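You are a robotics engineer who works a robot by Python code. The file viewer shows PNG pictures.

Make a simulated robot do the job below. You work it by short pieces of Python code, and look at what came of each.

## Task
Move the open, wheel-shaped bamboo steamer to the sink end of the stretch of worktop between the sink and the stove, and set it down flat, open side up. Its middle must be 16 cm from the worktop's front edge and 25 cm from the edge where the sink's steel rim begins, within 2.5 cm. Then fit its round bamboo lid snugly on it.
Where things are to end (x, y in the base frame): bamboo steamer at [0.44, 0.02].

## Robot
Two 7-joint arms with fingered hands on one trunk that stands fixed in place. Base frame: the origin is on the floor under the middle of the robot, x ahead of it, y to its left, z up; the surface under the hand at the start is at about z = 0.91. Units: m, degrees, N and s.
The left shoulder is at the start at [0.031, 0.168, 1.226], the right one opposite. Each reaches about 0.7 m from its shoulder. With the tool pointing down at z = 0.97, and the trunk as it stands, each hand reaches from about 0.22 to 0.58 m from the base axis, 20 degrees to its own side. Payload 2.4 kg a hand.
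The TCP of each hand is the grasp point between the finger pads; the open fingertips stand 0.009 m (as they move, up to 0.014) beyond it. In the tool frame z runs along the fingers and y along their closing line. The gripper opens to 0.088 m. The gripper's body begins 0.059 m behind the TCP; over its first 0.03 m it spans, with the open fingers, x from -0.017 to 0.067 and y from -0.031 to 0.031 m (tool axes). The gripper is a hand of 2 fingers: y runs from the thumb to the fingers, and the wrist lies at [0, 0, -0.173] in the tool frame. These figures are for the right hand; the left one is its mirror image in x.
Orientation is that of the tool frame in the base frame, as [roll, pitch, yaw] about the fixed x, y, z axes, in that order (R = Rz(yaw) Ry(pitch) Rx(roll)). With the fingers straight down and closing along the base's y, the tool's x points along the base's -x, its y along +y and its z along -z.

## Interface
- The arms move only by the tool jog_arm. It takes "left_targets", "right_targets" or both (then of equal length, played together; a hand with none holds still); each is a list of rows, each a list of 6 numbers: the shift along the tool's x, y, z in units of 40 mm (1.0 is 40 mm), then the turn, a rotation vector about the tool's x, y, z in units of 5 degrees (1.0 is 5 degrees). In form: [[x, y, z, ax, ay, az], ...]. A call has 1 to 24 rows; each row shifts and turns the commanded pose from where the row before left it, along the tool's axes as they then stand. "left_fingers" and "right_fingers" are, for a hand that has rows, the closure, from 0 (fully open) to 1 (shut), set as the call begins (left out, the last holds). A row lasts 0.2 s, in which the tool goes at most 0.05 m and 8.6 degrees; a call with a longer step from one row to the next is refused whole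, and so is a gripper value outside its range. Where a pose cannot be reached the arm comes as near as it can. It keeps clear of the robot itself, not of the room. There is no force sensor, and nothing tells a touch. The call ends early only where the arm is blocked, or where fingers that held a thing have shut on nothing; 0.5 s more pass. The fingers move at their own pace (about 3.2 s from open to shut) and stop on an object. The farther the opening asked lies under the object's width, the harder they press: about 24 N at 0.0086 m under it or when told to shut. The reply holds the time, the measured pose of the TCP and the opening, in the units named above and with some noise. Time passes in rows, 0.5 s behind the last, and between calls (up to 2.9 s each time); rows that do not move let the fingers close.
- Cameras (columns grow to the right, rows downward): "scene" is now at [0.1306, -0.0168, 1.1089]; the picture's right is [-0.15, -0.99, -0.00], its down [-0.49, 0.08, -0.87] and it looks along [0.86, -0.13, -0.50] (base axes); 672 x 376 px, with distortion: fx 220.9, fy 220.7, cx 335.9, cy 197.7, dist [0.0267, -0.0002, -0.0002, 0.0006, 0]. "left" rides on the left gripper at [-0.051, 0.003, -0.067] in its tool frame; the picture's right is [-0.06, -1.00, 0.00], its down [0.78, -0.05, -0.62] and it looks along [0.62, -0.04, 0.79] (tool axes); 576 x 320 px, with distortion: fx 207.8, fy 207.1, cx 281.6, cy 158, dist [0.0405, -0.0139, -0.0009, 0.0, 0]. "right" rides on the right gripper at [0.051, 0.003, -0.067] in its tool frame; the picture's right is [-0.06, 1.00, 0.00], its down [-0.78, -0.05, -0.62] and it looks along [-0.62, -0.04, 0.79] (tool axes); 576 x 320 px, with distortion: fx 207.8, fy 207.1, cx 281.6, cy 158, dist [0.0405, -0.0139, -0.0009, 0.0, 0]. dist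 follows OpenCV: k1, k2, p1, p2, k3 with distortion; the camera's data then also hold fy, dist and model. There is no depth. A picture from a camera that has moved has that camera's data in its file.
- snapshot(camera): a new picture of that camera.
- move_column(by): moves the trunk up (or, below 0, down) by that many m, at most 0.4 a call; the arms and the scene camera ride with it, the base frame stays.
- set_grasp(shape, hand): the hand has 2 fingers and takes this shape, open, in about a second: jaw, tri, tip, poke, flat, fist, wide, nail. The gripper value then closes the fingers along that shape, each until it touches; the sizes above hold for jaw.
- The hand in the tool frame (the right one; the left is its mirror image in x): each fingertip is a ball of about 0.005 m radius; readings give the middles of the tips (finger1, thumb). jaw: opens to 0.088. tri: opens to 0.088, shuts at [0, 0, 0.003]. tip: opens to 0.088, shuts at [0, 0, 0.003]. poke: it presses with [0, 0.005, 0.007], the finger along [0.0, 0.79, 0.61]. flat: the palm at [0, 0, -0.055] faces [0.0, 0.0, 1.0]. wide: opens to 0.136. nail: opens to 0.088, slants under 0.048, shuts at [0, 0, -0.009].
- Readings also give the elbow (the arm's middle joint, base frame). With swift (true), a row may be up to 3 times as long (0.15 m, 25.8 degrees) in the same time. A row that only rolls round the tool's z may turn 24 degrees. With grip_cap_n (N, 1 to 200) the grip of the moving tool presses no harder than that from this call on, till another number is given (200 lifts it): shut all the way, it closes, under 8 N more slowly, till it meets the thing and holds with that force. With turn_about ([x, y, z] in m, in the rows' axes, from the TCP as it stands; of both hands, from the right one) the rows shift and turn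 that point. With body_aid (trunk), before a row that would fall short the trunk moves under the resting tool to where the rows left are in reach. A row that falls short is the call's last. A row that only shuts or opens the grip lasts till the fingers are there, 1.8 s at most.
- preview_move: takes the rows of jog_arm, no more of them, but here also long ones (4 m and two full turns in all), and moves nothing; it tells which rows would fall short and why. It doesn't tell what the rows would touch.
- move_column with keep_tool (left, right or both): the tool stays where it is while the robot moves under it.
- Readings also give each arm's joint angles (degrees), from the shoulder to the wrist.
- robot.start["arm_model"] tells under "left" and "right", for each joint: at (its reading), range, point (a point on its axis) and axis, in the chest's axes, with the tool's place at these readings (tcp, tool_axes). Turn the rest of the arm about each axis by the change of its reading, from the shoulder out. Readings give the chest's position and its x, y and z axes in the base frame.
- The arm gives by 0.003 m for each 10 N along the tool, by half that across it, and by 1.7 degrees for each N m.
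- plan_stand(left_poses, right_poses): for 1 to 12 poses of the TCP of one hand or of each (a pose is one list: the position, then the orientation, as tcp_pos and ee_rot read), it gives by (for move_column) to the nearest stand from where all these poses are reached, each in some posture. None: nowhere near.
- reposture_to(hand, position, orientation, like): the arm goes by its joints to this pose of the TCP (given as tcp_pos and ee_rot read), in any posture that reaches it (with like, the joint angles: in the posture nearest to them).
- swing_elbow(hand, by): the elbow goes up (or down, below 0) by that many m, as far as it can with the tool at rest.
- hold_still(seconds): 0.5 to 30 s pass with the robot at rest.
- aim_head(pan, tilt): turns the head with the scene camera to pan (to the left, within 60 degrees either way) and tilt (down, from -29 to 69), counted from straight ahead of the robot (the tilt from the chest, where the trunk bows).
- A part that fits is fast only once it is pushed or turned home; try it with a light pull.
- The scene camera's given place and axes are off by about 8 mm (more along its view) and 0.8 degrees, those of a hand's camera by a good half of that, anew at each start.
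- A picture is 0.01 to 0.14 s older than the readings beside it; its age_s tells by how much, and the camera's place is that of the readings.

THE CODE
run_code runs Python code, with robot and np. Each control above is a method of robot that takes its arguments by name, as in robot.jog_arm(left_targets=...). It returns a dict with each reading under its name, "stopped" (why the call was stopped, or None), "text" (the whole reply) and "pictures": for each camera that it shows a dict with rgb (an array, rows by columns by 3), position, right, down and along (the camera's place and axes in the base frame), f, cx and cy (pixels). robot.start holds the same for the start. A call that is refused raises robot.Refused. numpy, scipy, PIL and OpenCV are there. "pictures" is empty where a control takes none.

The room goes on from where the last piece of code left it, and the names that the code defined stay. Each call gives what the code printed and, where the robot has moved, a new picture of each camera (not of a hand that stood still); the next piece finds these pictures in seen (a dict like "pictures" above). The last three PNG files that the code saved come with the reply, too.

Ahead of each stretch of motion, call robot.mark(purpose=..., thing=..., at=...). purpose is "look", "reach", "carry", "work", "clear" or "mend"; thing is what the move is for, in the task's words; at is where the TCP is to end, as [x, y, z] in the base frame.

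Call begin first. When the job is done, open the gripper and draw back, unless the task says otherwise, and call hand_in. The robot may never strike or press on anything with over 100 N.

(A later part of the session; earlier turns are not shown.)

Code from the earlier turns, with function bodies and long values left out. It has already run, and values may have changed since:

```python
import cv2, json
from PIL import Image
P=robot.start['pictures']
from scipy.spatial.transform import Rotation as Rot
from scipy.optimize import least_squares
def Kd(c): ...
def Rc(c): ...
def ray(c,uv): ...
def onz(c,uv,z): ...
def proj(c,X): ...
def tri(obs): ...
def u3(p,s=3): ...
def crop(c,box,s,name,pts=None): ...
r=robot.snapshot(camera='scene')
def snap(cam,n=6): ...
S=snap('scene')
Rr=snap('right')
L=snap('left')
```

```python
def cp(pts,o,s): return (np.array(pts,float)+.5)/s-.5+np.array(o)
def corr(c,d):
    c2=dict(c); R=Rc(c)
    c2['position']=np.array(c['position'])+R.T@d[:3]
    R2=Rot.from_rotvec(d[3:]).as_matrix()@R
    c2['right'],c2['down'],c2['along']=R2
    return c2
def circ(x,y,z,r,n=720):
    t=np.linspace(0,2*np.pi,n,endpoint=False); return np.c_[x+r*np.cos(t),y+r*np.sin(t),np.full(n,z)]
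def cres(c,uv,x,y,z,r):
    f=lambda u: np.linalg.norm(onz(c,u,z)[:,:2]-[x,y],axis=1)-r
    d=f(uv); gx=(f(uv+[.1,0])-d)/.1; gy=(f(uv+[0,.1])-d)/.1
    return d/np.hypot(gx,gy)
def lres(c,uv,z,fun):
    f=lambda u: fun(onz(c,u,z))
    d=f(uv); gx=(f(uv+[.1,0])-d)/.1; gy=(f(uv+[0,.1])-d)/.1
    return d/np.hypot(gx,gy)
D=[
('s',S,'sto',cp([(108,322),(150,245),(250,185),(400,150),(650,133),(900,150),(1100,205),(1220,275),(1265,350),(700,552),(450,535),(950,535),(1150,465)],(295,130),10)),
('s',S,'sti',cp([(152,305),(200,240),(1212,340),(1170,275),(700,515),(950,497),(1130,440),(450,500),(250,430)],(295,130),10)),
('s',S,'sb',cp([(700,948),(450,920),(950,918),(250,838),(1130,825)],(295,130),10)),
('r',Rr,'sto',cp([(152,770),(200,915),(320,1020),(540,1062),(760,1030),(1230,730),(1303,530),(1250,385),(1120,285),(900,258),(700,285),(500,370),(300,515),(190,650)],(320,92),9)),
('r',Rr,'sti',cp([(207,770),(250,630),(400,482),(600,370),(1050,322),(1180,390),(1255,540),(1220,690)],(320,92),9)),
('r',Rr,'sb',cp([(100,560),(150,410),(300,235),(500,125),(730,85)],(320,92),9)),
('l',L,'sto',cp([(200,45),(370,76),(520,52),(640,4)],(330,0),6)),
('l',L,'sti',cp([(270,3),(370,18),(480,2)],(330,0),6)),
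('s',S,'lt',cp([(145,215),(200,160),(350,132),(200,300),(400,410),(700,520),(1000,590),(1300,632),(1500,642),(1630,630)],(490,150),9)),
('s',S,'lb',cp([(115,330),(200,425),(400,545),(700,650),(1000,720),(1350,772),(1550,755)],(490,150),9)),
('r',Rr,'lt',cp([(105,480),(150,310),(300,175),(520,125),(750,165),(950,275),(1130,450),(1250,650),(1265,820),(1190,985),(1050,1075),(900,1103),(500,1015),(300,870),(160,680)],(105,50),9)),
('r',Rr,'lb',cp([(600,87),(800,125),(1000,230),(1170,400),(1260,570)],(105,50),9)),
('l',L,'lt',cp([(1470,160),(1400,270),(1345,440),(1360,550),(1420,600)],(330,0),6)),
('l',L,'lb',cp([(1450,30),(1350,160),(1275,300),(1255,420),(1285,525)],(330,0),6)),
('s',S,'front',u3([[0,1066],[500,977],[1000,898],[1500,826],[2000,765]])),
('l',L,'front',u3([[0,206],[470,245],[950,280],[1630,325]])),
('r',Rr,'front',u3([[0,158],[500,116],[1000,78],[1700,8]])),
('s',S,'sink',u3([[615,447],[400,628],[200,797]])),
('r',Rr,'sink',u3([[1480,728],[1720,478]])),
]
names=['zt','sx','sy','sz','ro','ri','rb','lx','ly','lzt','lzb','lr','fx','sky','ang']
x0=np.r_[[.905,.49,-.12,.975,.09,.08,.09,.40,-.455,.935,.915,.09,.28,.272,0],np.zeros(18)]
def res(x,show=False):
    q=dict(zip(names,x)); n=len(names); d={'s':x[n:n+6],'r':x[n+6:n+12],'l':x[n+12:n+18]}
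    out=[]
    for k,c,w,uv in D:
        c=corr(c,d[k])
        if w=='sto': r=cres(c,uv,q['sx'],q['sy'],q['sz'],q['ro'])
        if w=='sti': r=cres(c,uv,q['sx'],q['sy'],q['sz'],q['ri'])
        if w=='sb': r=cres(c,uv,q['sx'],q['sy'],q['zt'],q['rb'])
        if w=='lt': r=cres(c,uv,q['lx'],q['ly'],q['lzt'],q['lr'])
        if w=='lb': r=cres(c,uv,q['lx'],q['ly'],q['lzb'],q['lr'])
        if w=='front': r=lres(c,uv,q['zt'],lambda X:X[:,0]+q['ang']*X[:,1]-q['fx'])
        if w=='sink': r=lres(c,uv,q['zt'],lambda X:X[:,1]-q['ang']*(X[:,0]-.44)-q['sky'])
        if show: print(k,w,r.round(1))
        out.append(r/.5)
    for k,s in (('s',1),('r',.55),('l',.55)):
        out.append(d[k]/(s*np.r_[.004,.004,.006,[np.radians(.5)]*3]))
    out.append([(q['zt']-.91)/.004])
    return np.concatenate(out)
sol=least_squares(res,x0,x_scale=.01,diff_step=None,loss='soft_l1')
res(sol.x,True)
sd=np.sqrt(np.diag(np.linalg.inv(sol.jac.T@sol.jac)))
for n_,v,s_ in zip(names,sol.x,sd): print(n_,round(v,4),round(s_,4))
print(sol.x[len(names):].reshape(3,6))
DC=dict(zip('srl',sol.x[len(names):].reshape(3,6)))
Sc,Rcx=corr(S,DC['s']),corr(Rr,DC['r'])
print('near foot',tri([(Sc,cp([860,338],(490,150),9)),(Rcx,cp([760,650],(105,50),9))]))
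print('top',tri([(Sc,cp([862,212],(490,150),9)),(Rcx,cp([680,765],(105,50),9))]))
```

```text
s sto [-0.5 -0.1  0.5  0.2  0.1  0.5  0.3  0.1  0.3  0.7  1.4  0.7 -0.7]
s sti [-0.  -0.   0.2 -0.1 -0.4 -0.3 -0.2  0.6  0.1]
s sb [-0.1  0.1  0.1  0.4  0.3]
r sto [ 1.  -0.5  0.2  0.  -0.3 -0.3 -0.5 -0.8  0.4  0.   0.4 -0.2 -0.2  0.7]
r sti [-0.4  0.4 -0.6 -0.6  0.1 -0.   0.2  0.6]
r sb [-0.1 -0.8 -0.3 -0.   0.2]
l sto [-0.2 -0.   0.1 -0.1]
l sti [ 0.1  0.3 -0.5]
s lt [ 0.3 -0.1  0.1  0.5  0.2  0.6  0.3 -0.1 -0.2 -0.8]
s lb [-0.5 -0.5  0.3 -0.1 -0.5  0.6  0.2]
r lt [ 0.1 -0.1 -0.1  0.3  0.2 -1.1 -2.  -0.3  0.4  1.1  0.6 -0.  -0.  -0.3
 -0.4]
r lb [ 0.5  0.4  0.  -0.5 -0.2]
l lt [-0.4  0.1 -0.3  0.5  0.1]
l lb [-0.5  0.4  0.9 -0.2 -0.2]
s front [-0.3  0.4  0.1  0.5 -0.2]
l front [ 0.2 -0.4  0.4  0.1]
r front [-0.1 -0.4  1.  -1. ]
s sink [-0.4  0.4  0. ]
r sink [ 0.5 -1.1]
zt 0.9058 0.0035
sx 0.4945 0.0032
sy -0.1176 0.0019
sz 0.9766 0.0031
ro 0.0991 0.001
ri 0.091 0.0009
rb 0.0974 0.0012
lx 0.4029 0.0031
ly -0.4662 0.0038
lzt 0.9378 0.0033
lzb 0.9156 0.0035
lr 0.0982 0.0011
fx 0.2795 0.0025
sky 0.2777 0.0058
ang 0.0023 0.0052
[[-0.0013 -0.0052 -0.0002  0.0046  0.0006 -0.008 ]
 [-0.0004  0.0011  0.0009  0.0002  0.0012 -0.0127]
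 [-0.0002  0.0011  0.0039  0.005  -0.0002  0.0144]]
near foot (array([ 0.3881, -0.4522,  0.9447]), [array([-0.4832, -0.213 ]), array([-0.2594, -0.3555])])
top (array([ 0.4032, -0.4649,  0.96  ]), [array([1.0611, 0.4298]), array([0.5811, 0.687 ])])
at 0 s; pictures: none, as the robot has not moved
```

```python
from scipy.interpolate import BPoly
def Rd(yaw): return Rot.from_euler('z',yaw,degrees=True)*Rot.from_euler('xyz',[180,0,180],degrees=True)
st=robot.start
cmd={h:(np.array(st[h+'_tcp_pos'],float),Rot.from_euler('xyz',st[h+'_ee_rot'],degrees=True)) for h in('left','right')}
def ease(n): 
    t=np.arange(1,n+1)/n; return 0.5-0.5*np.cos(np.pi*t)
def path(start,ctrl,R1,n,rot_span=(0,1)):
    p0,R0=start
    C=np.array([p0]+[np.array(c,float) for c in ctrl]); B=BPoly(C[:,None,:],[0,1])
    u=np.linspace(0,1,400); X=B(u); s=np.r_[0,np.cumsum(np.linalg.norm(np.diff(X,axis=0),axis=1))]
    s=s/s[-1] if s[-1]>1e-9 else u
    rv=(R0.inv()*R1).as_rotvec(); out=[]
    for e in ease(n):
        a=np.clip((e-rot_span[0])/(rot_span[1]-rot_span[0]),0,1)
        out.append((B(np.interp(e,s,u)),R0*Rot.from_rotvec(rv*a)))
    return out
def rows(start,poses):
    p,R=start; out=[]
    for q,Q in poses:
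        out.append(np.r_[R.inv().apply(q-p)/.04,np.degrees((R.inv()*Q).as_rotvec())/5].tolist()); p,R=q,Q
    return out
def show(r):
    print('stopped',r['stopped'],'clock',r['clock'])
    for h in('left','right'):
        print(h,r[h+'_tcp_pos'],r[h+'_ee_rot'],'gap',r[h+'_finger_gap'],'cmd',cmd[h][0],'\n   q',r[h+'_joint angles'],'elbow',r[h+'_elbow'],'tips',r[h+'_fingertips'])
    print('chest',r['chest position'])
def go(left=None,right=None,**kw):
    global last
    a={}
    if left: a['left_targets']=rows(cmd['left'],left)
    if right: a['right_targets']=rows(cmd['right'],right)
    r=robot.jog_arm(**a,**kw)
    if left: cmd['left']=left[-1]
    if right: cmd['right']=right[-1]
    last=r; show(r)
    if r['stopped']: print(r['text'])
    return r
G=np.array([.4945,-.0226,.957])
pl=path(cmd['left'],[[.46,-.021,1.13],[G[0],G[1],1.10],[G[0],G[1],1.05],G],Rd(0),13)
print(np.array([p for p,_ in pl]))
print(robot.preview_move(left_targets=rows(cmd['left'],pl+[(np.array([.47,.04,.99]),Rd(0)),(np.array([.44,.117,.957]),Rd(0)),(np.array([.44,.12,1.02]),Rd(0)),(np.array([.42,.22,1.06]),Rd(70))]))['text'])
pr=[(np.array([.403,-.466,1.02]),Rd(-43)),(np.array([.403,-.466,.956]),Rd(-43)),(np.array([.403,-.44,1.04]),Rd(-43)),(np.array([.43,-.2,1.06]),Rd(-20)),(np.array([.44,.02,1.05]),Rd(0)),(np.array([.44,.02,1.01]),Rd(0))]
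print(robot.preview_move(right_targets=rows(cmd['right'],pr))['text'])
# finger joints in tool frame from left picture
Rl=cmd['left'][1]
for uv in ([130,138],[117,183],[402,154],[407,197]):
    d=Rl.inv().apply(ray(L,uv)[0]); o=np.array([-.051,.003,-.067])
    print([ (o+d*(xx-o[0])/d[0]) for xx in(-.010,-.014,-.017)])
```

```text
[[ 0.3617 -0.0162  1.1753]
 [ 0.3727 -0.0167  1.1701]
 [ 0.3903 -0.0176  1.1614]
 [ 0.413  -0.0187  1.1492]
 [ 0.4387 -0.0199  1.1327]
 [ 0.4636 -0.0211  1.1105]
 [ 0.4819 -0.022   1.0814]
 [ 0.4906 -0.0224  1.0492]
 [ 0.4936 -0.0226  1.0188]
 [ 0.4943 -0.0226  0.993 ]
 [ 0.4945 -0.0226  0.9734]
 [ 0.4945 -0.0226  0.9612]
 [ 0.4945 -0.0226  0.957 ]]
every row is in reach
left fingertips at the last pose, as now bent (base frame): [[0.373, 0.238, 1.057], [0.466, 0.204, 1.057]]
right hand would fall short: row 5, 6 (row 5: the arm would meet the other arm; short by 0.058 m and 5.0 degrees; the last pose is in reach with the trunk moved by 0.05 m; with body_aid the robot looks for a place from which the rows are in reach)
right fingertips at the last pose, as now bent (base frame): [[0.44, 0.07, 1.006], [0.44, -0.028, 1.007]]
[array([-0.01  ,  0.0505, -0.0079]), array([-0.014 ,  0.0459, -0.0137]), array([-0.017 ,  0.0424, -0.018 ])]
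[array([-0.01  ,  0.0425, -0.0284]), array([-0.014 ,  0.0386, -0.0321]), array([-0.017 ,  0.0358, -0.035 ])]
[array([-0.01  , -0.0412, -0.0093]), array([-0.014 , -0.0369, -0.015 ]), array([-0.017 , -0.0336, -0.0192])]
[array([-0.01  , -0.0333, -0.0292]), array([-0.014 , -0.0298, -0.0328]), array([-0.017 , -0.0271, -0.0356])]
at 0 s; pictures: scene
```

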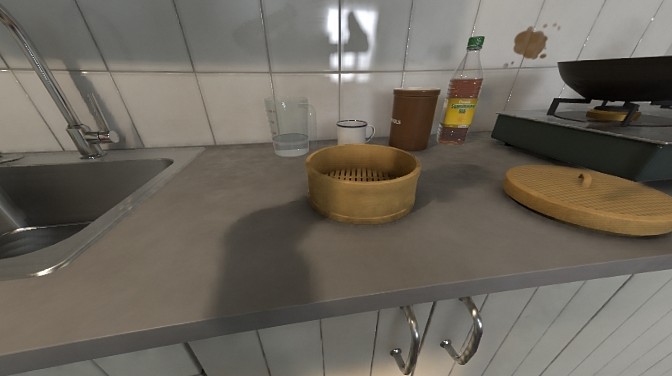

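```python
GL=np.array([.4945,-.0226,.957]); GR=np.array([.4945,-.2126,.957])
pl=path(cmd['left'],[[.46,-.021,1.12],[GL[0],GL[1],1.08],[GL[0],GL[1],1.04],GL],Rd(0),14)
pr=path(cmd['right'],[[.44,-.236,1.12],[GR[0],GR[1],1.09],[GR[0],GR[1],1.05],GR],Rd(0),14)
print(np.array([np.r_[a[0],b[0]] for a,b in zip(pl,pr)]))
dd=np.array([-.0545,.14,0])
el=[(GL+[0,0,.03],Rd(0)),(GL+dd+[0,0,.03],Rd(0)),(GL+dd,Rd(0)),(GL+dd+[0,0,.06],Rd(0)),(np.array([.42,.24,1.06]),Rd(70)),(np.array([.42,.24,1.06]),Rd(70)),(np.array([.42,.24,1.06]),Rd(70)),(np.array([.42,.24,1.06]),Rd(70)),(np.array([.42,.24,1.06]),Rd(70))]
er=[(GR+[0,0,.03],Rd(0)),(GR+dd+[0,0,.03],Rd(0)),(GR+dd,Rd(0)),(GR+dd+[0,0,.06],Rd(0)),(np.array([.403,-.466,1.02]),Rd(-43)),(np.array([.403,-.466,.956]),Rd(-43)),(np.array([.41,-.4,1.05]),Rd(-43)),(np.array([.44,.02,1.05]),Rd(0)),(np.array([.44,.02,1.0]),Rd(0))]
print(robot.preview_move(left_targets=rows(cmd['left'],pl+el),right_targets=rows(cmd['right'],pr+er))['text'])
```

```text
[[ 0.361  -0.0162  1.1753  0.2925 -0.2984  1.1718]
 [ 0.37   -0.0166  1.1701  0.3039 -0.2936  1.1678]
 [ 0.3844 -0.0173  1.1616  0.3221 -0.2859  1.1612]
 [ 0.4032 -0.0182  1.1498  0.3462 -0.2757  1.1522]
 [ 0.4249 -0.0193  1.1345  0.3749 -0.2635  1.1407]
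 [ 0.4477 -0.0204  1.1155  0.4064 -0.2501  1.1266]
 [ 0.4685 -0.0214  1.0923  0.4383 -0.2366  1.109 ]
 [ 0.4835 -0.0221  1.065   0.4669 -0.2244  1.0857]
 [ 0.491  -0.0224  1.0363  0.4855 -0.2164  1.055 ]
 [ 0.4937 -0.0226  1.0099  0.4925 -0.2135  1.0228]
 [ 0.4944 -0.0226  0.9876  0.4942 -0.2127  0.9952]
 [ 0.4945 -0.0226  0.9709  0.4945 -0.2126  0.9743]
 [ 0.4945 -0.0226  0.9605  0.4945 -0.2126  0.9614]
 [ 0.4945 -0.0226  0.957   0.4945 -0.2126  0.957 ]]
every row is in reach
left fingertips at the last pose, as now bent (base frame): [[0.373, 0.258, 1.057], [0.466, 0.224, 1.057]]
right fingertips at the last pose, as now bent (base frame): [[0.44, 0.07, 0.996], [0.44, -0.028, 0.997]]
at 0 s; pictures: scene
```

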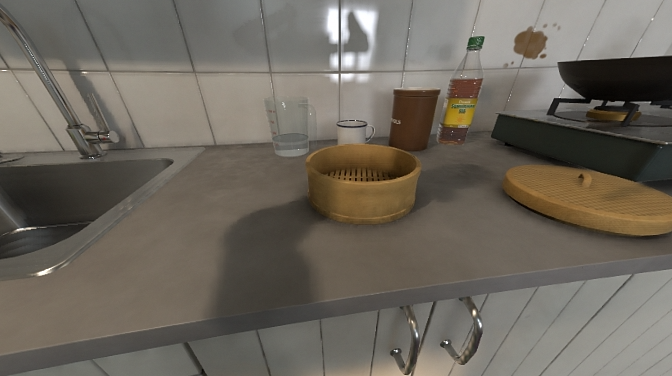

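```python
robot.mark(purpose='reach',thing='bamboo steamer',at=GR.tolist())
r=go(left=pl,right=pr,left_fingers=.55,right_fingers=.55)
S1=snap('scene');R1=snap('right');L1=snap('left')
crop(S1,(270,70,460,235),7,'a.png');crop(R1,(0,0,576,320),3,'b.png');crop(L1,(0,0,576,320),3,'c.png')
```

```text
stopped stopped in row 14 (right hand): the arm was blocked; the commanded pose is now the measured one clock 4.3
left [0.495, -0.0219, 0.9596] [179.9, -0.2, -180.0] gap 0.0398 cmd [ 0.4945 -0.0226  0.957 ] 
   q [81.6, -2.8, -91.2, 39.8, -96.5, 81.3, -46.8] elbow [0.2969, 0.1244, 1.1764] tips [[0.0004, 0.0256, 0.0038], [0.0004, -0.0249, 0.0037]]
right [0.4983, -0.2091, 0.9887] [177.9, 0.9, -179.8] gap 0.0347 cmd [ 0.4945 -0.2126  0.957 ] 
   q [77.4, 36.0, -75.4, 64.7, 78.0, -87.9, -63.1] elbow [0.2598, -0.3067, 1.1727] tips [[0.0007, 0.0214, 0.0041], [-0.0004, -0.0249, 0.0033]]
chest [0.0149, -0.0017, 1.2264]
clock: 4.3
left_tcp_pos: [0.495, -0.0219, 0.9596]
left_ee_rot: [179.9, -0.2, -180.0]
left_finger_gap: 0.0398
left_shape: jaw
left_fingertips: [[0.0004, 0.0256, 0.0038], [0.0004, -0.0249, 0.0037]]
left_joint angles: [81.6, -2.8, -91.2, 39.8, -96.5, 81.3, -46.8]
left_elbow: [0.2969, 0.1244, 1.1764]
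right_tcp_pos: [0.4983, -0.2091, 0.9887]
right_ee_rot: [177.9, 0.9, -179.8]
right_finger_gap: 0.0347
right_shape: jaw
right_fingertips: [[0.0007, 0.0214, 0.0041], [-0.0004, -0.0249, 0.0033]]
right_joint angles: [77.4, 36.0, -75.4, 64.7, 78.0, -87.9, -63.1]
right_elbow: [0.2598, -0.3067, 1.1727]
left joints allow a turn about the tool's z of: [120.0, -220.0]
right joints allow a turn about the tool's z of: [240.0, -110.0]
trunk travel left (down, up): [-0.456, 0.394]
chest position: [0.0149, -0.0017, 1.2264]
chest axes: [[0.999, -0.0001, -0.0454], [0.0001, 1.0, 0.001], [0.0454, -0.001, 0.999]]
head pan, tilt: [-8.8, 29.6]
stopped in row 14 (right hand): the arm was blocked; the commanded pose is now the measured one
at 4 s; pictures: scene, right, left, a.png, b.png, c.png
```

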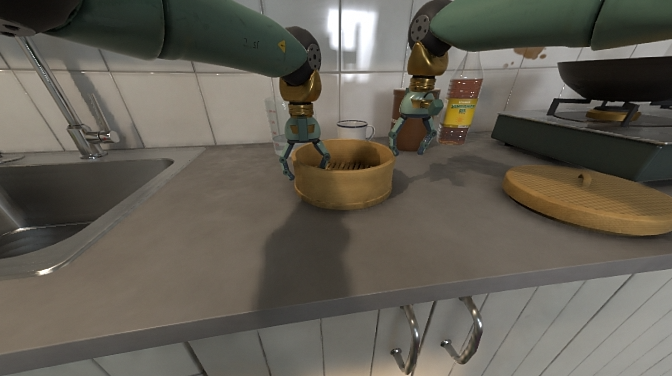

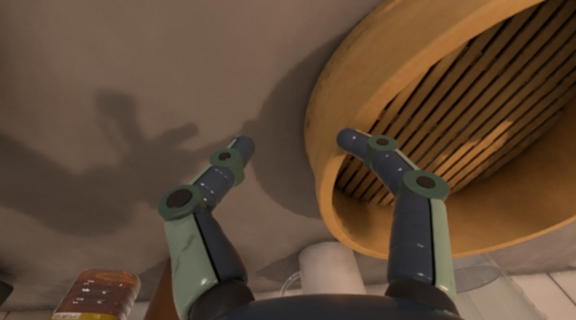

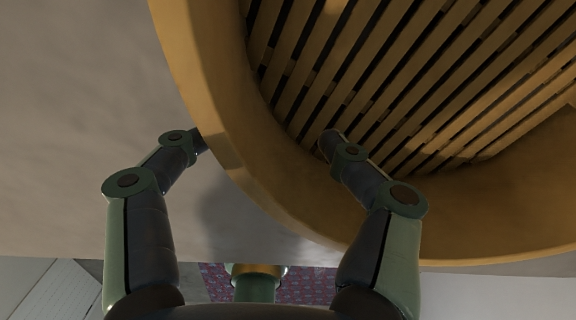

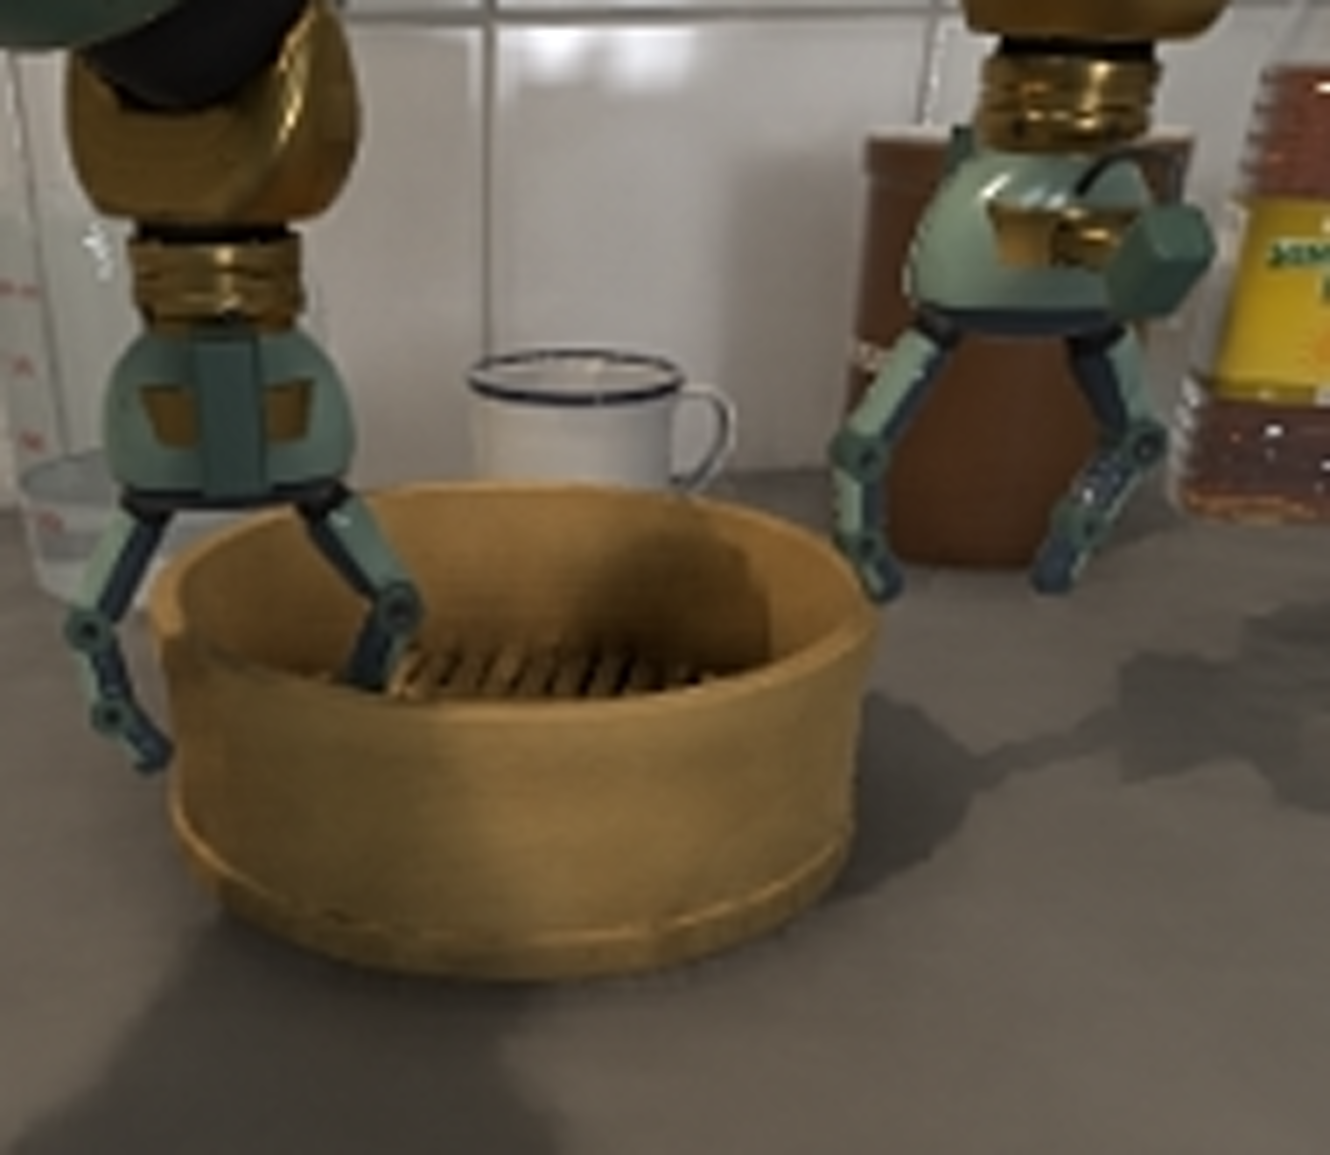

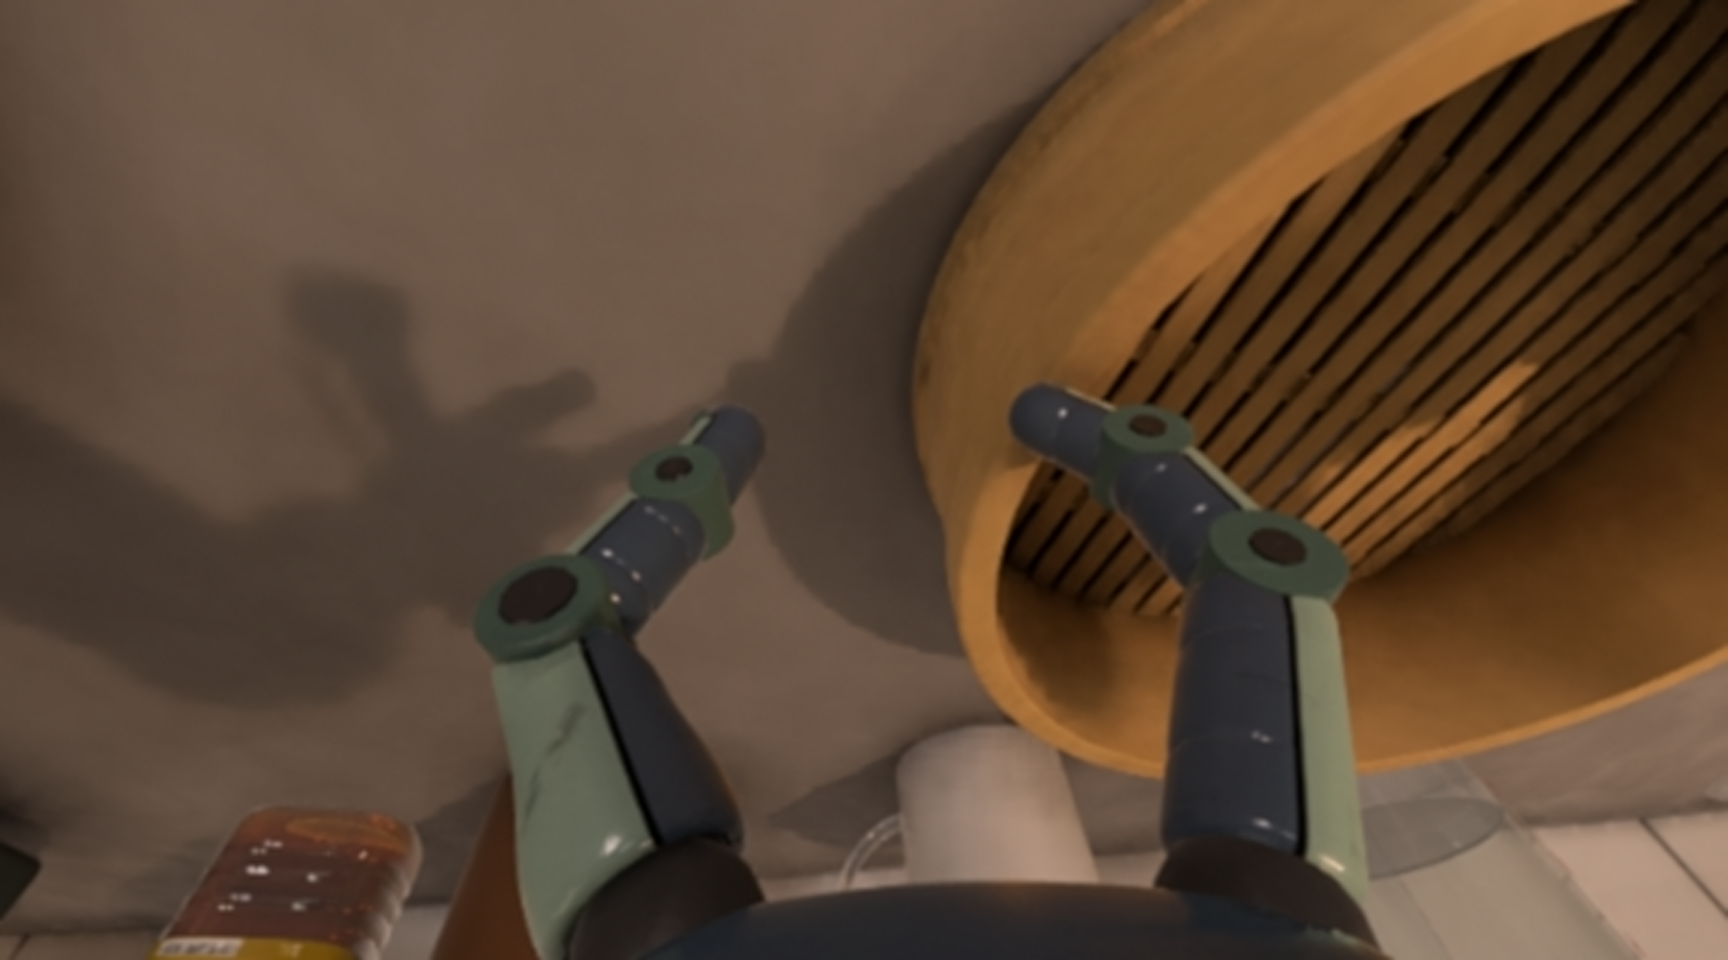

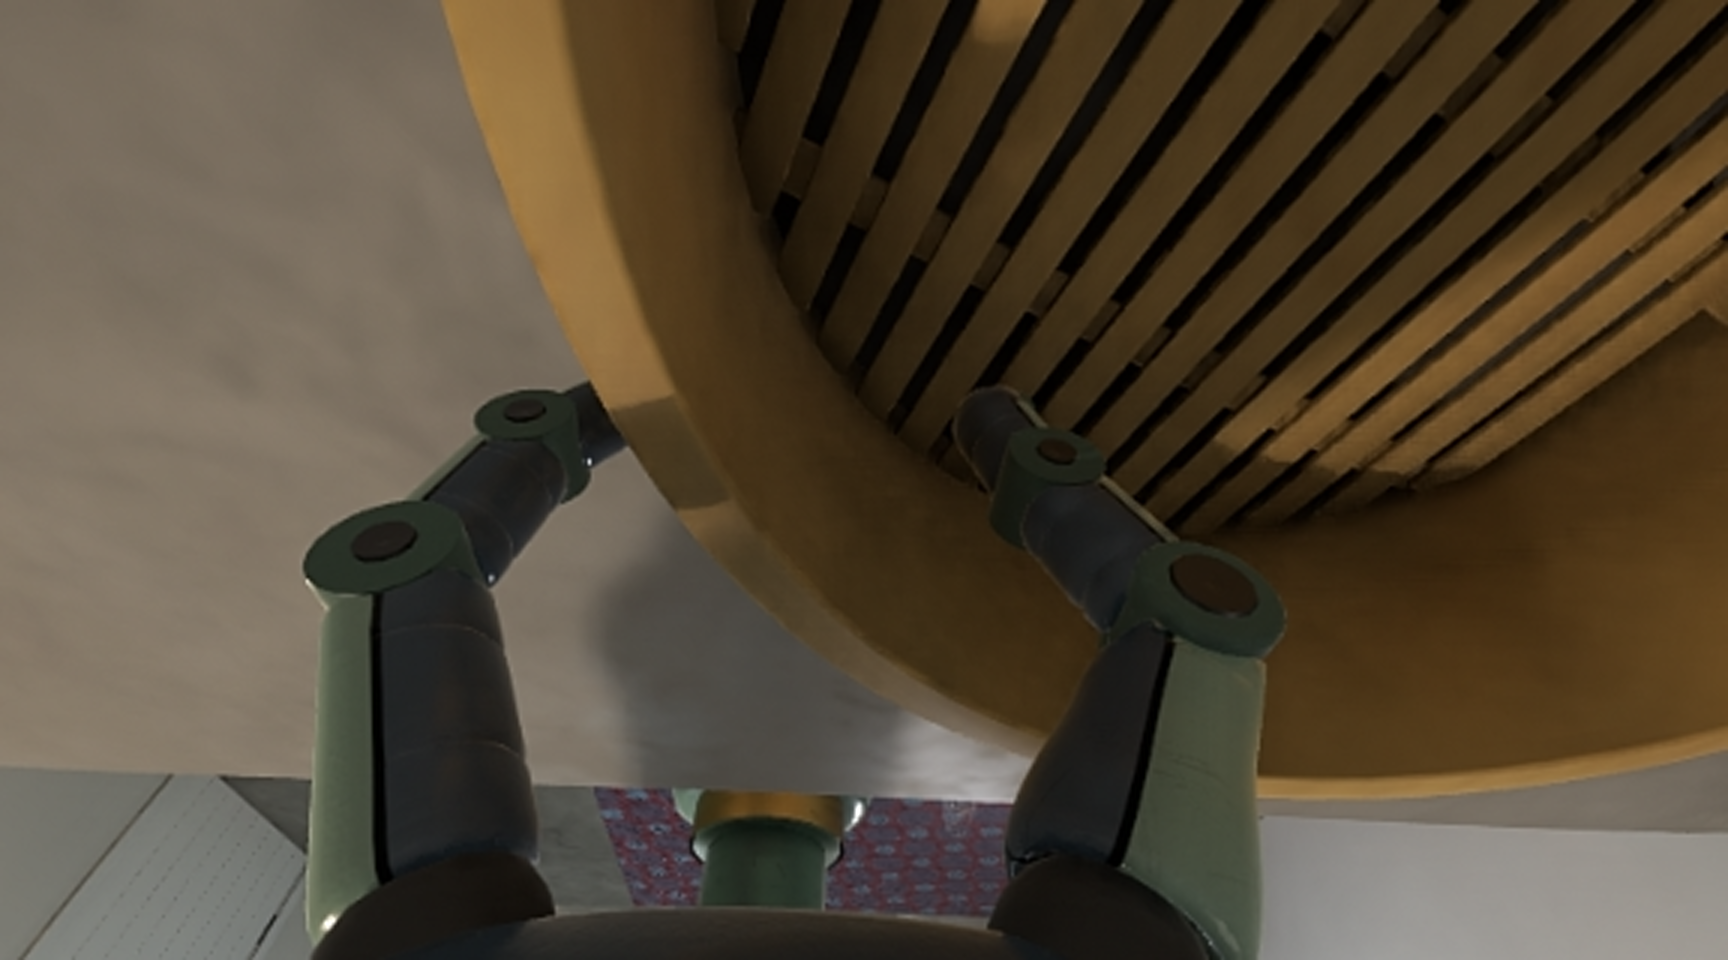

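```python
D1=[
('s',S1,'sto',cp([(150,610),(190,550),(280,505),(480,482),(700,497),(820,540),(880,615),(500,722),(700,700),(820,660),(300,700)],(270,70),7)),
('s',S1,'sb',cp([(520,978),(350,955),(700,950),(230,900),(820,890)],(270,70),7)),
('r',R1,'sto',u3([(960,630),(1000,705),(1080,757),(1150,777),(1400,772),(1560,730),(1720,660),(1480,2),(1340,97),(1200,215),(1080,340)])),
('r',R1,'sti',u3([(997,600),(1012,520),(1120,380),(1200,283),(1320,180),(1480,78),(1630,3)])),
('r',R1,'sb',u3([(913,400),(940,270),(1020,140),(1140,15)])),
('l',L1,'sto',u3([(441,2),(480,130),(540,280),(600,400),(680,520),(800,640),(900,705),(1020,758),(1300,799),(1500,792),(1720,757)])),
('l',L1,'sti',u3([(563,2),(585,130),(625,270),(675,397),(735,503),(1300,778),(1500,770),(1720,730)])),
('l',L1,'front',u3([(2,767),(280,777),(600,787),(1000,802),(1300,817),(1720,833)])),
]
names2=names+['sx1','sy1']
x1=np.r_[sol.x[:len(names)],.53,-.09,sol.x[len(names):]]
DD=[(k,c,w,uv,'') for k,c,w,uv in D]+[(k,c,w,uv,'1') for k,c,w,uv in D1]
def res2(x,show=False):
    q=dict(zip(names2,x)); n=len(names2); d={'s':x[n:n+6],'r':x[n+6:n+12],'l':x[n+12:n+18]}
    out=[]
    for k,c,w,uv,t in DD:
        c=corr(c,d[k])
        if w=='sto': r=cres(c,uv,q['sx'+t],q['sy'+t],q['sz'],q['ro'])
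        if w=='sti': r=cres(c,uv,q['sx'+t],q['sy'+t],q['sz'],q['ri'])
        if w=='sb': r=cres(c,uv,q['sx'+t],q['sy'+t],q['zt'],q['rb'])
        if w=='lt': r=cres(c,uv,q['lx'+t],q['ly'+t],q['lzt'],q['lr'])
        if w=='lb': r=cres(c,uv,q['lx'+t],q['ly'+t],q['lzb'],q['lr'])
        if w=='front': r=lres(c,uv,q['zt'],lambda X:X[:,0]+q['ang']*X[:,1]-q['fx'])
        if w=='sink': r=lres(c,uv,q['zt'],lambda X:X[:,1]-q['ang']*(X[:,0]-.44)-q['sky'])
        if show and t==show: print(k,w,r.round(1))
        out.append(r/.5)
    for k,s in (('s',1),('r',.55),('l',.55)):
        out.append(d[k]/(s*np.r_[.004,.004,.006,[np.radians(.6)]*3]))
    out.append([(q['zt']-.91)/.004])
    return np.concatenate(out)
def solve(x1,show):
    global sol2,DC,Q
    sol2=least_squares(res2,x1,x_scale=.01,loss='soft_l1')
    res2(sol2.x,show)
    sd=np.sqrt(np.diag(np.linalg.inv(sol2.jac.T@sol2.jac)))
    print([(n_,round(float(v),4),round(float(s_),4)) for n_,v,s_ in zip(names2,sol2.x,sd)])
    DC=dict(zip('srl',sol2.x[len(names2):].reshape(3,6))); Q=dict(zip(names2,sol2.x)); print(DC)
solve(x1,'1')
df=np.abs(S1['rgb'].astype(int)-S['rgb'].astype(int)).clip(0,80)*3
Image.fromarray(df.astype(np.uint8)).resize((1344,752)).save('a.png')
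```

```text
s sto [ 0.4 -0.7  0.3 -0.4 -0.3 -1.1  0.6  0.8  0.  -0.3  0.9]
s sb [-0.1 -0.5 -0.5 -0.8  0.2]
r sto [ 0.7 -0.8 -1.  -0.4  1.   0.7 -1.2  1.7  1.  -0.1 -0.2]
r sti [-0.2  0.8 -4.7 -1.3  0.1 -0.4 -0.6]
r sb [ 0.6  0.5 -0.5  0.2]
l sto [-0.2  0.1 -0.5 -0.5 -0.5 -0.9 -1.   0.1 -0.   0.8  1.8]
l sti [-0.5  1.1  1.2  1.6  1.7  0.2  0.1 -0.5]
l front [-0.6  0.1 -0.1  0.1  0.3  0.2]
[('zt', 0.9083, 0.0019), ('sx', 0.4953, 0.0019), ('sy', -0.1182, 0.002), ('sz', 0.978, 0.0018), ('ro', 0.0989, 0.0003), ('ri', 0.0915, 0.0003), ('rb', 0.0985, 0.0005), ('lx', 0.4026, 0.0024), ('ly', -0.4662, 0.0023), ('lzt', 0.9392, 0.002), ('lzb', 0.917, 0.002), ('lr', 0.0981, 0.0005), ('fx', 0.2799, 0.002), ('sky', 0.2777, 0.0032), ('ang', 0.0007, 0.0039), ('sx1', 0.5426, 0.0018), ('sy1', -0.0934, 0.0019)]
{'s': array([-0.0009, -0.0072, -0.0008,  0.0048,  0.0008, -0.0103]), 'r': array([-0.0016,  0.0002,  0.0001,  0.0048, -0.0001, -0.0156]), 'l': array([-0.0013,  0.0003,  0.0014,  0.0102, -0.0002,  0.0124])}
at 4 s; pictures: a.png
```

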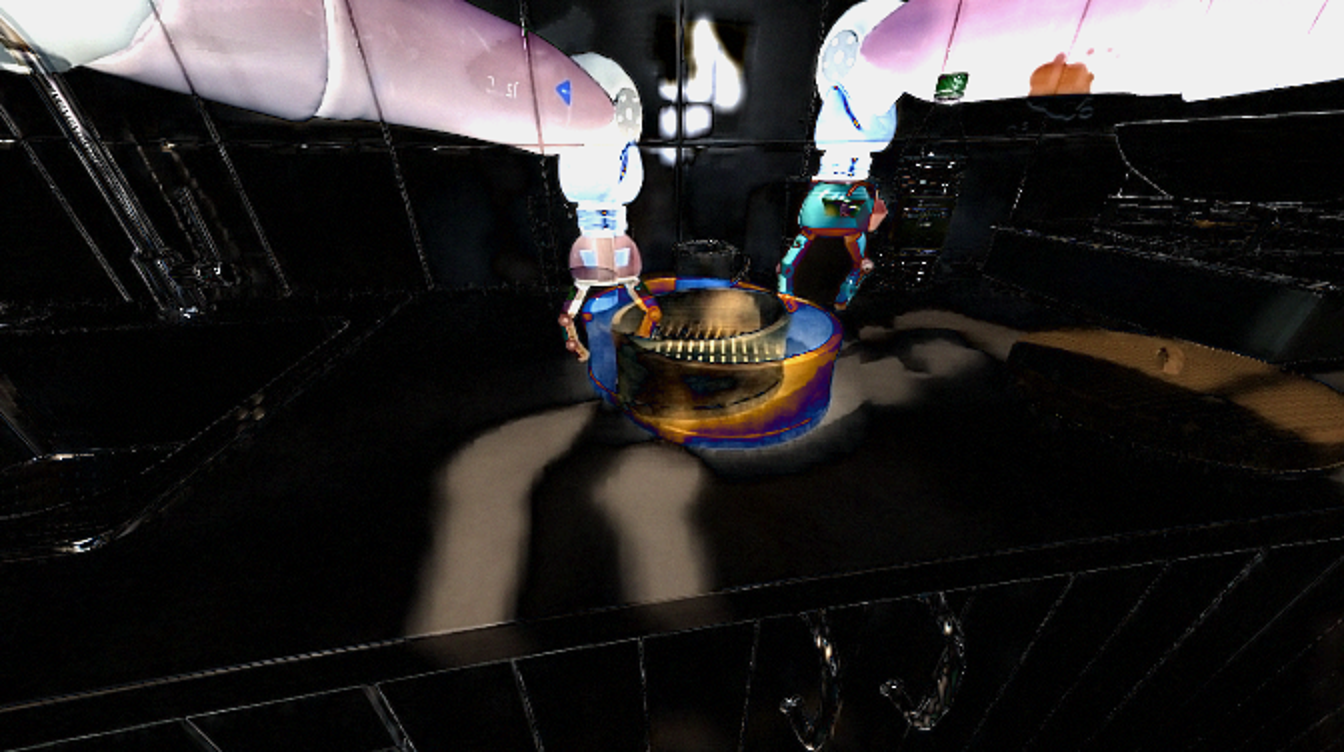

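```python
def sync(h,r=None):
    r=r or last; cmd[h]=(np.array(r[h+'_tcp_pos'],float),Rot.from_euler('xyz',r[h+'_ee_rot'],degrees=True))
sync('left');sync('right')
RT=Rot.from_euler('y',-18,degrees=True)*Rd(0); print(RT.apply([0,0,1]))
C=np.array([Q['sx1'],Q['sy1']]); rm=.0945
GL=np.array([C[0]-.001,C[1]+rm,.963]); GR=np.array([C[0]-.001,C[1]-rm,.963])
pl=path(cmd['left'],[[.508,-.003,.962],GL],RT,7)
pr=path(cmd['right'],[[.498,-.209,1.012],[.52,-.197,1.01],[GR[0],GR[1],.998]],RT,7,(.15,1))
print(np.array([np.r_[a[0],b[0]] for a,b in zip(pl,pr)]))
dd=np.r_[np.array([.44,.024])-C,0]
el=[(GL,RT),(GL+[0,0,.03],RT),(GL+dd+[0,0,.03],RT),(GL+dd,RT)]
er=[(GR,RT),(GR+[0,0,.03],RT),(GR+dd+[0,0,.03],RT),(GR+dd,RT)]
print(robot.preview_move(left_targets=rows(cmd['left'],pl+el),right_targets=rows(cmd['right'],pr+er))['text'])
```

```text
[ 0.309   0.     -0.9511]
[[ 0.4966 -0.0198  0.9599  0.4984 -0.209   0.9917]
 [ 0.5016 -0.0144  0.9606  0.5006 -0.2078  0.9997]
 [ 0.5104 -0.0082  0.9614  0.5093 -0.2031  1.0062]
 [ 0.5212 -0.0034  0.9622  0.5214 -0.1971  1.006 ]
 [ 0.5316 -0.0005  0.9627  0.532  -0.1921  1.0026]
 [ 0.5389  0.0007  0.9629  0.5391 -0.189   0.9993]
 [ 0.5416  0.0011  0.963   0.5416 -0.1879  0.998 ]]
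every row is in reach
left fingertips at the last pose, as now bent (base frame): [[0.439, 0.145, 0.96], [0.439, 0.094, 0.961]]
right fingertips at the last pose, as now bent (base frame): [[0.438, -0.049, 0.955], [0.438, -0.096, 0.957]]
at 4 s; pictures: scene
```

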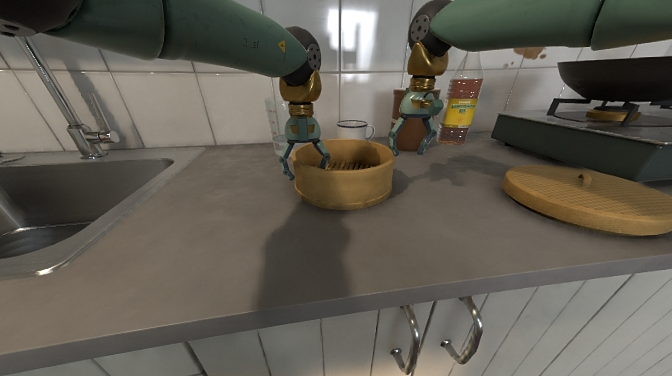

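```python
robot.mark(purpose='mend',thing='bamboo steamer',at=GR.tolist())
r=go(left=pl,right=pr)
def overlay(c,k,circs,box,s,name):
    cc=corr(c,DC[k]); pts=[]
    for ci,col in circs:
        X=circ(*ci,n=240); Xc=(X-cc['position'])@Rc(cc).T
        ok=(Xc[:,2]>0.005)&(np.hypot(Xc[:,0],Xc[:,1])<1.6*Xc[:,2])
        if ok.any(): pts.append((proj(cc,X[ok]),col))
    crop(c,box,s,name,pts)
def stc(x,y,dz=0): return [((x,y,Q['sz']+dz,Q['ro']),(255,0,0)),((x,y,Q['sz']+dz,Q['ri']),(0,255,0)),((x,y,Q['zt']+dz,Q['rb']),(0,255,255))]
S2=snap('scene');R2=snap('right');L2=snap('left')
overlay(S2,'s',stc(*C),(260,70,450,235),5,'a.png');overlay(R2,'r',stc(*C),(0,0,576,320),2,'b.png');overlay(L2,'l',stc(*C),(0,0,576,320),2,'c.png')
```

```text
stopped None clock 7.0
left [0.5394, 0.0021, 0.9633] [-179.9, 18.1, -180.0] gap 0.0398 cmd [0.5416 0.0011 0.963 ] 
   q [83.0, 5.9, -95.4, 53.5, -108.6, 67.5, -37.4] elbow [0.2984, 0.1707, 1.1782] tips [[0.0001, 0.0249, 0.0041], [0.0004, -0.0249, 0.0037]]
right [0.54, -0.1869, 0.9957] [-179.4, 17.5, -179.5] gap 0.0389 cmd [ 0.5416 -0.1879  0.998 ] 
   q [76.8, 35.1, -75.9, 70.4, 65.8, -75.9, -55.3] elbow [0.259, -0.3004, 1.1696] tips [[-0.0006, 0.0247, 0.0027], [-0.0004, -0.0249, 0.0033]]
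chest [0.0156, -0.0006, 1.2276]
at 7 s; pictures: scene, right, left, a.png, b.png, c.png
```

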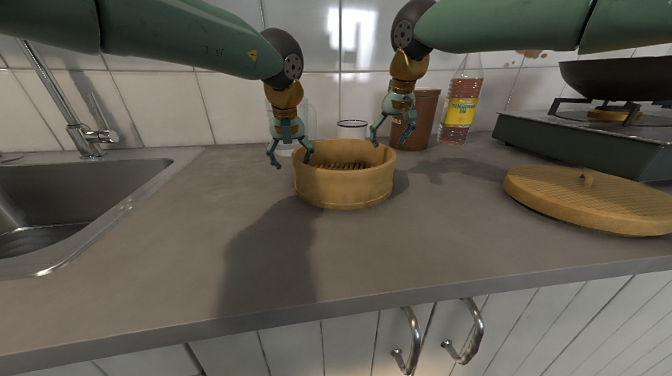

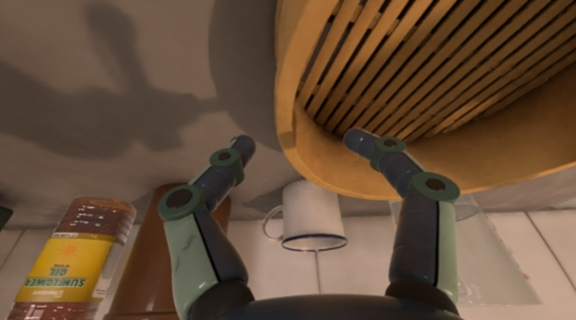

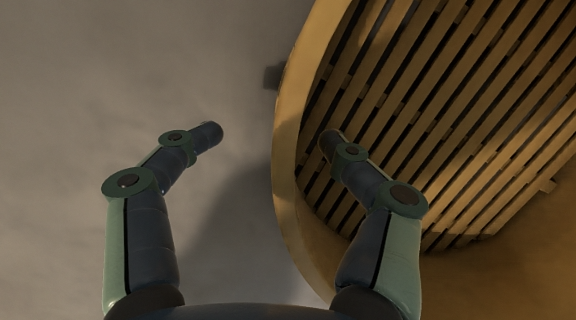

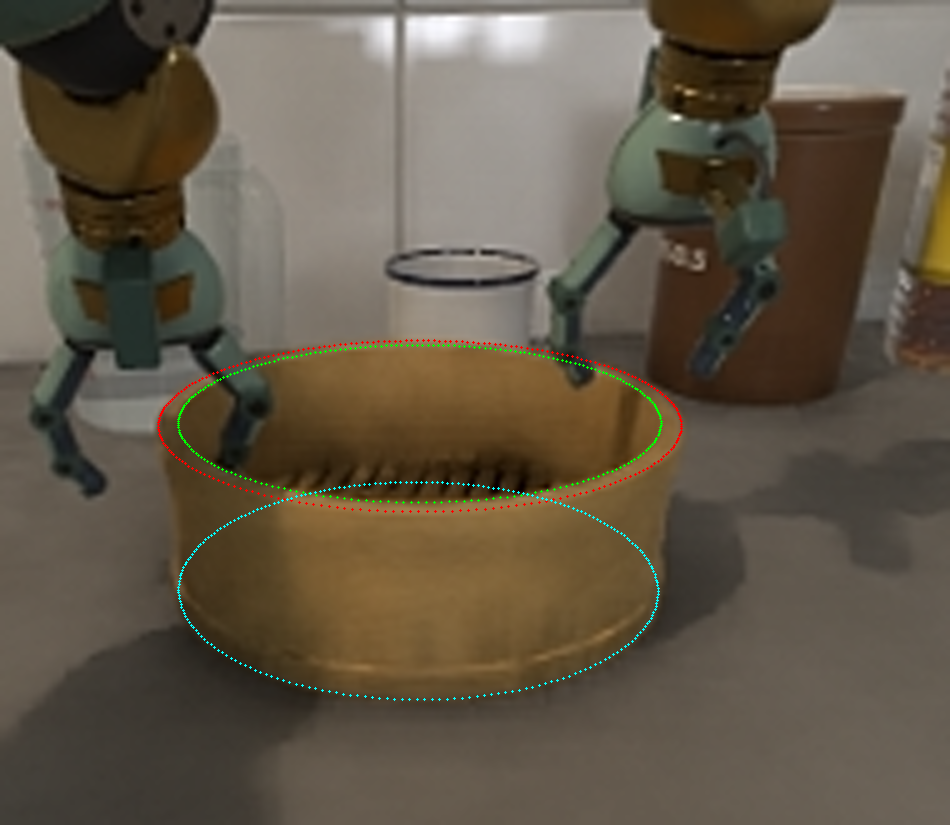

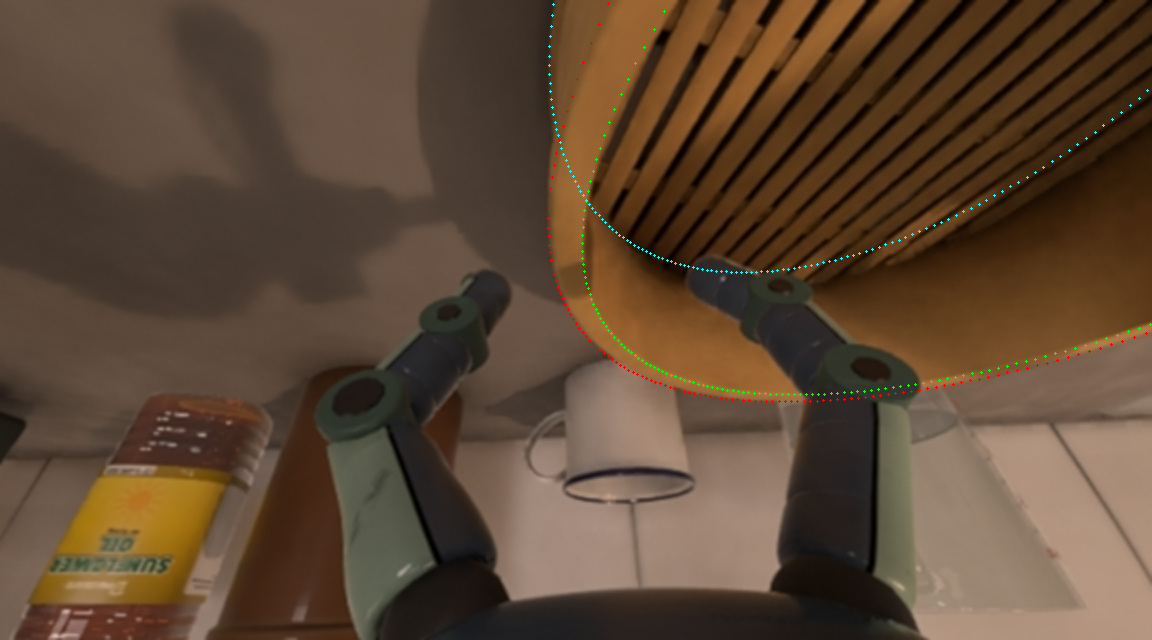

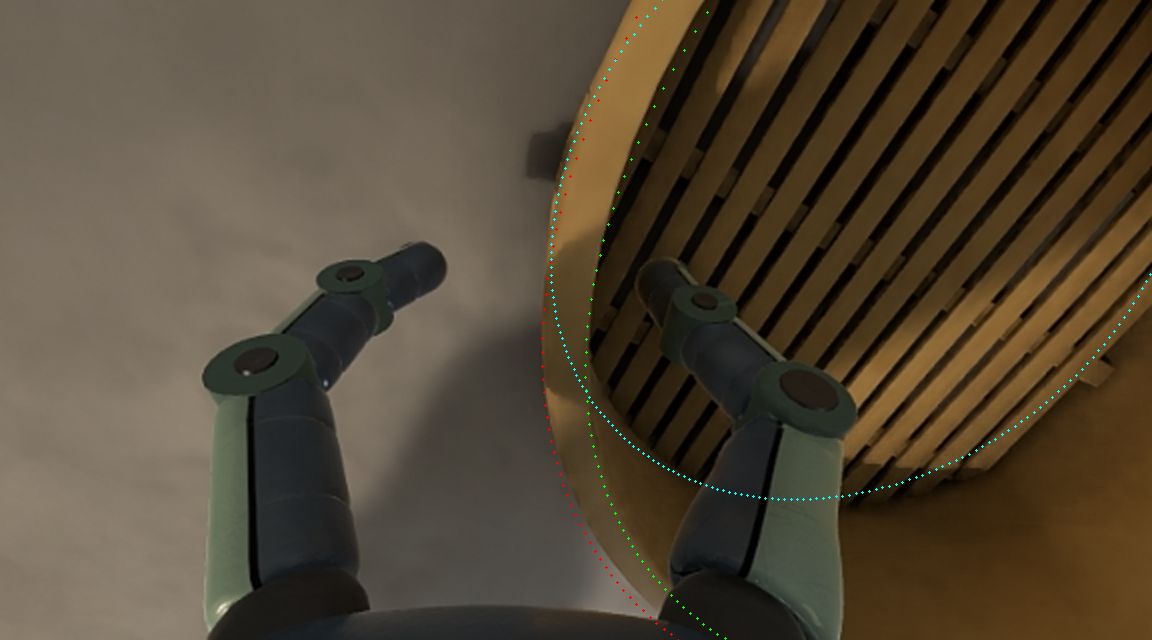

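```python
r2=r
def tips(r,h):
    R=Rot.from_euler('xyz',r[h+'_ee_rot'],degrees=True); return np.array(r[h+'_tcp_pos'])+R.apply(np.array(r[h+'_fingertips']))
TL,TR=tips(r2,'left'),tips(r2,'right')
crop(L2,(160,100,380,180),7,'a.png',[(proj(L2,TL),(255,0,0))])
crop(R2,(200,105,420,185),7,'b.png',[(proj(R2,TR),(255,0,0))])
crop(S2,(260,115,430,180),9,'c.png',[(proj(S2,np.r_[TL,TR]),(255,0,0))])
print(proj(L2,TL),proj(R2,TR),proj(S2,np.r_[TL,TR]))
```

```text
[[217.8267 149.721 ]
 [335.8712 156.8053]] [[344.2699 149.0838]
 [224.6563 153.9069]] [[280.391  161.6682]
 [306.8763 160.1903]
 [378.2976 139.6086]
 [402.7142 138.4969]]
at 7 s; pictures: a.png, b.png, c.png
```

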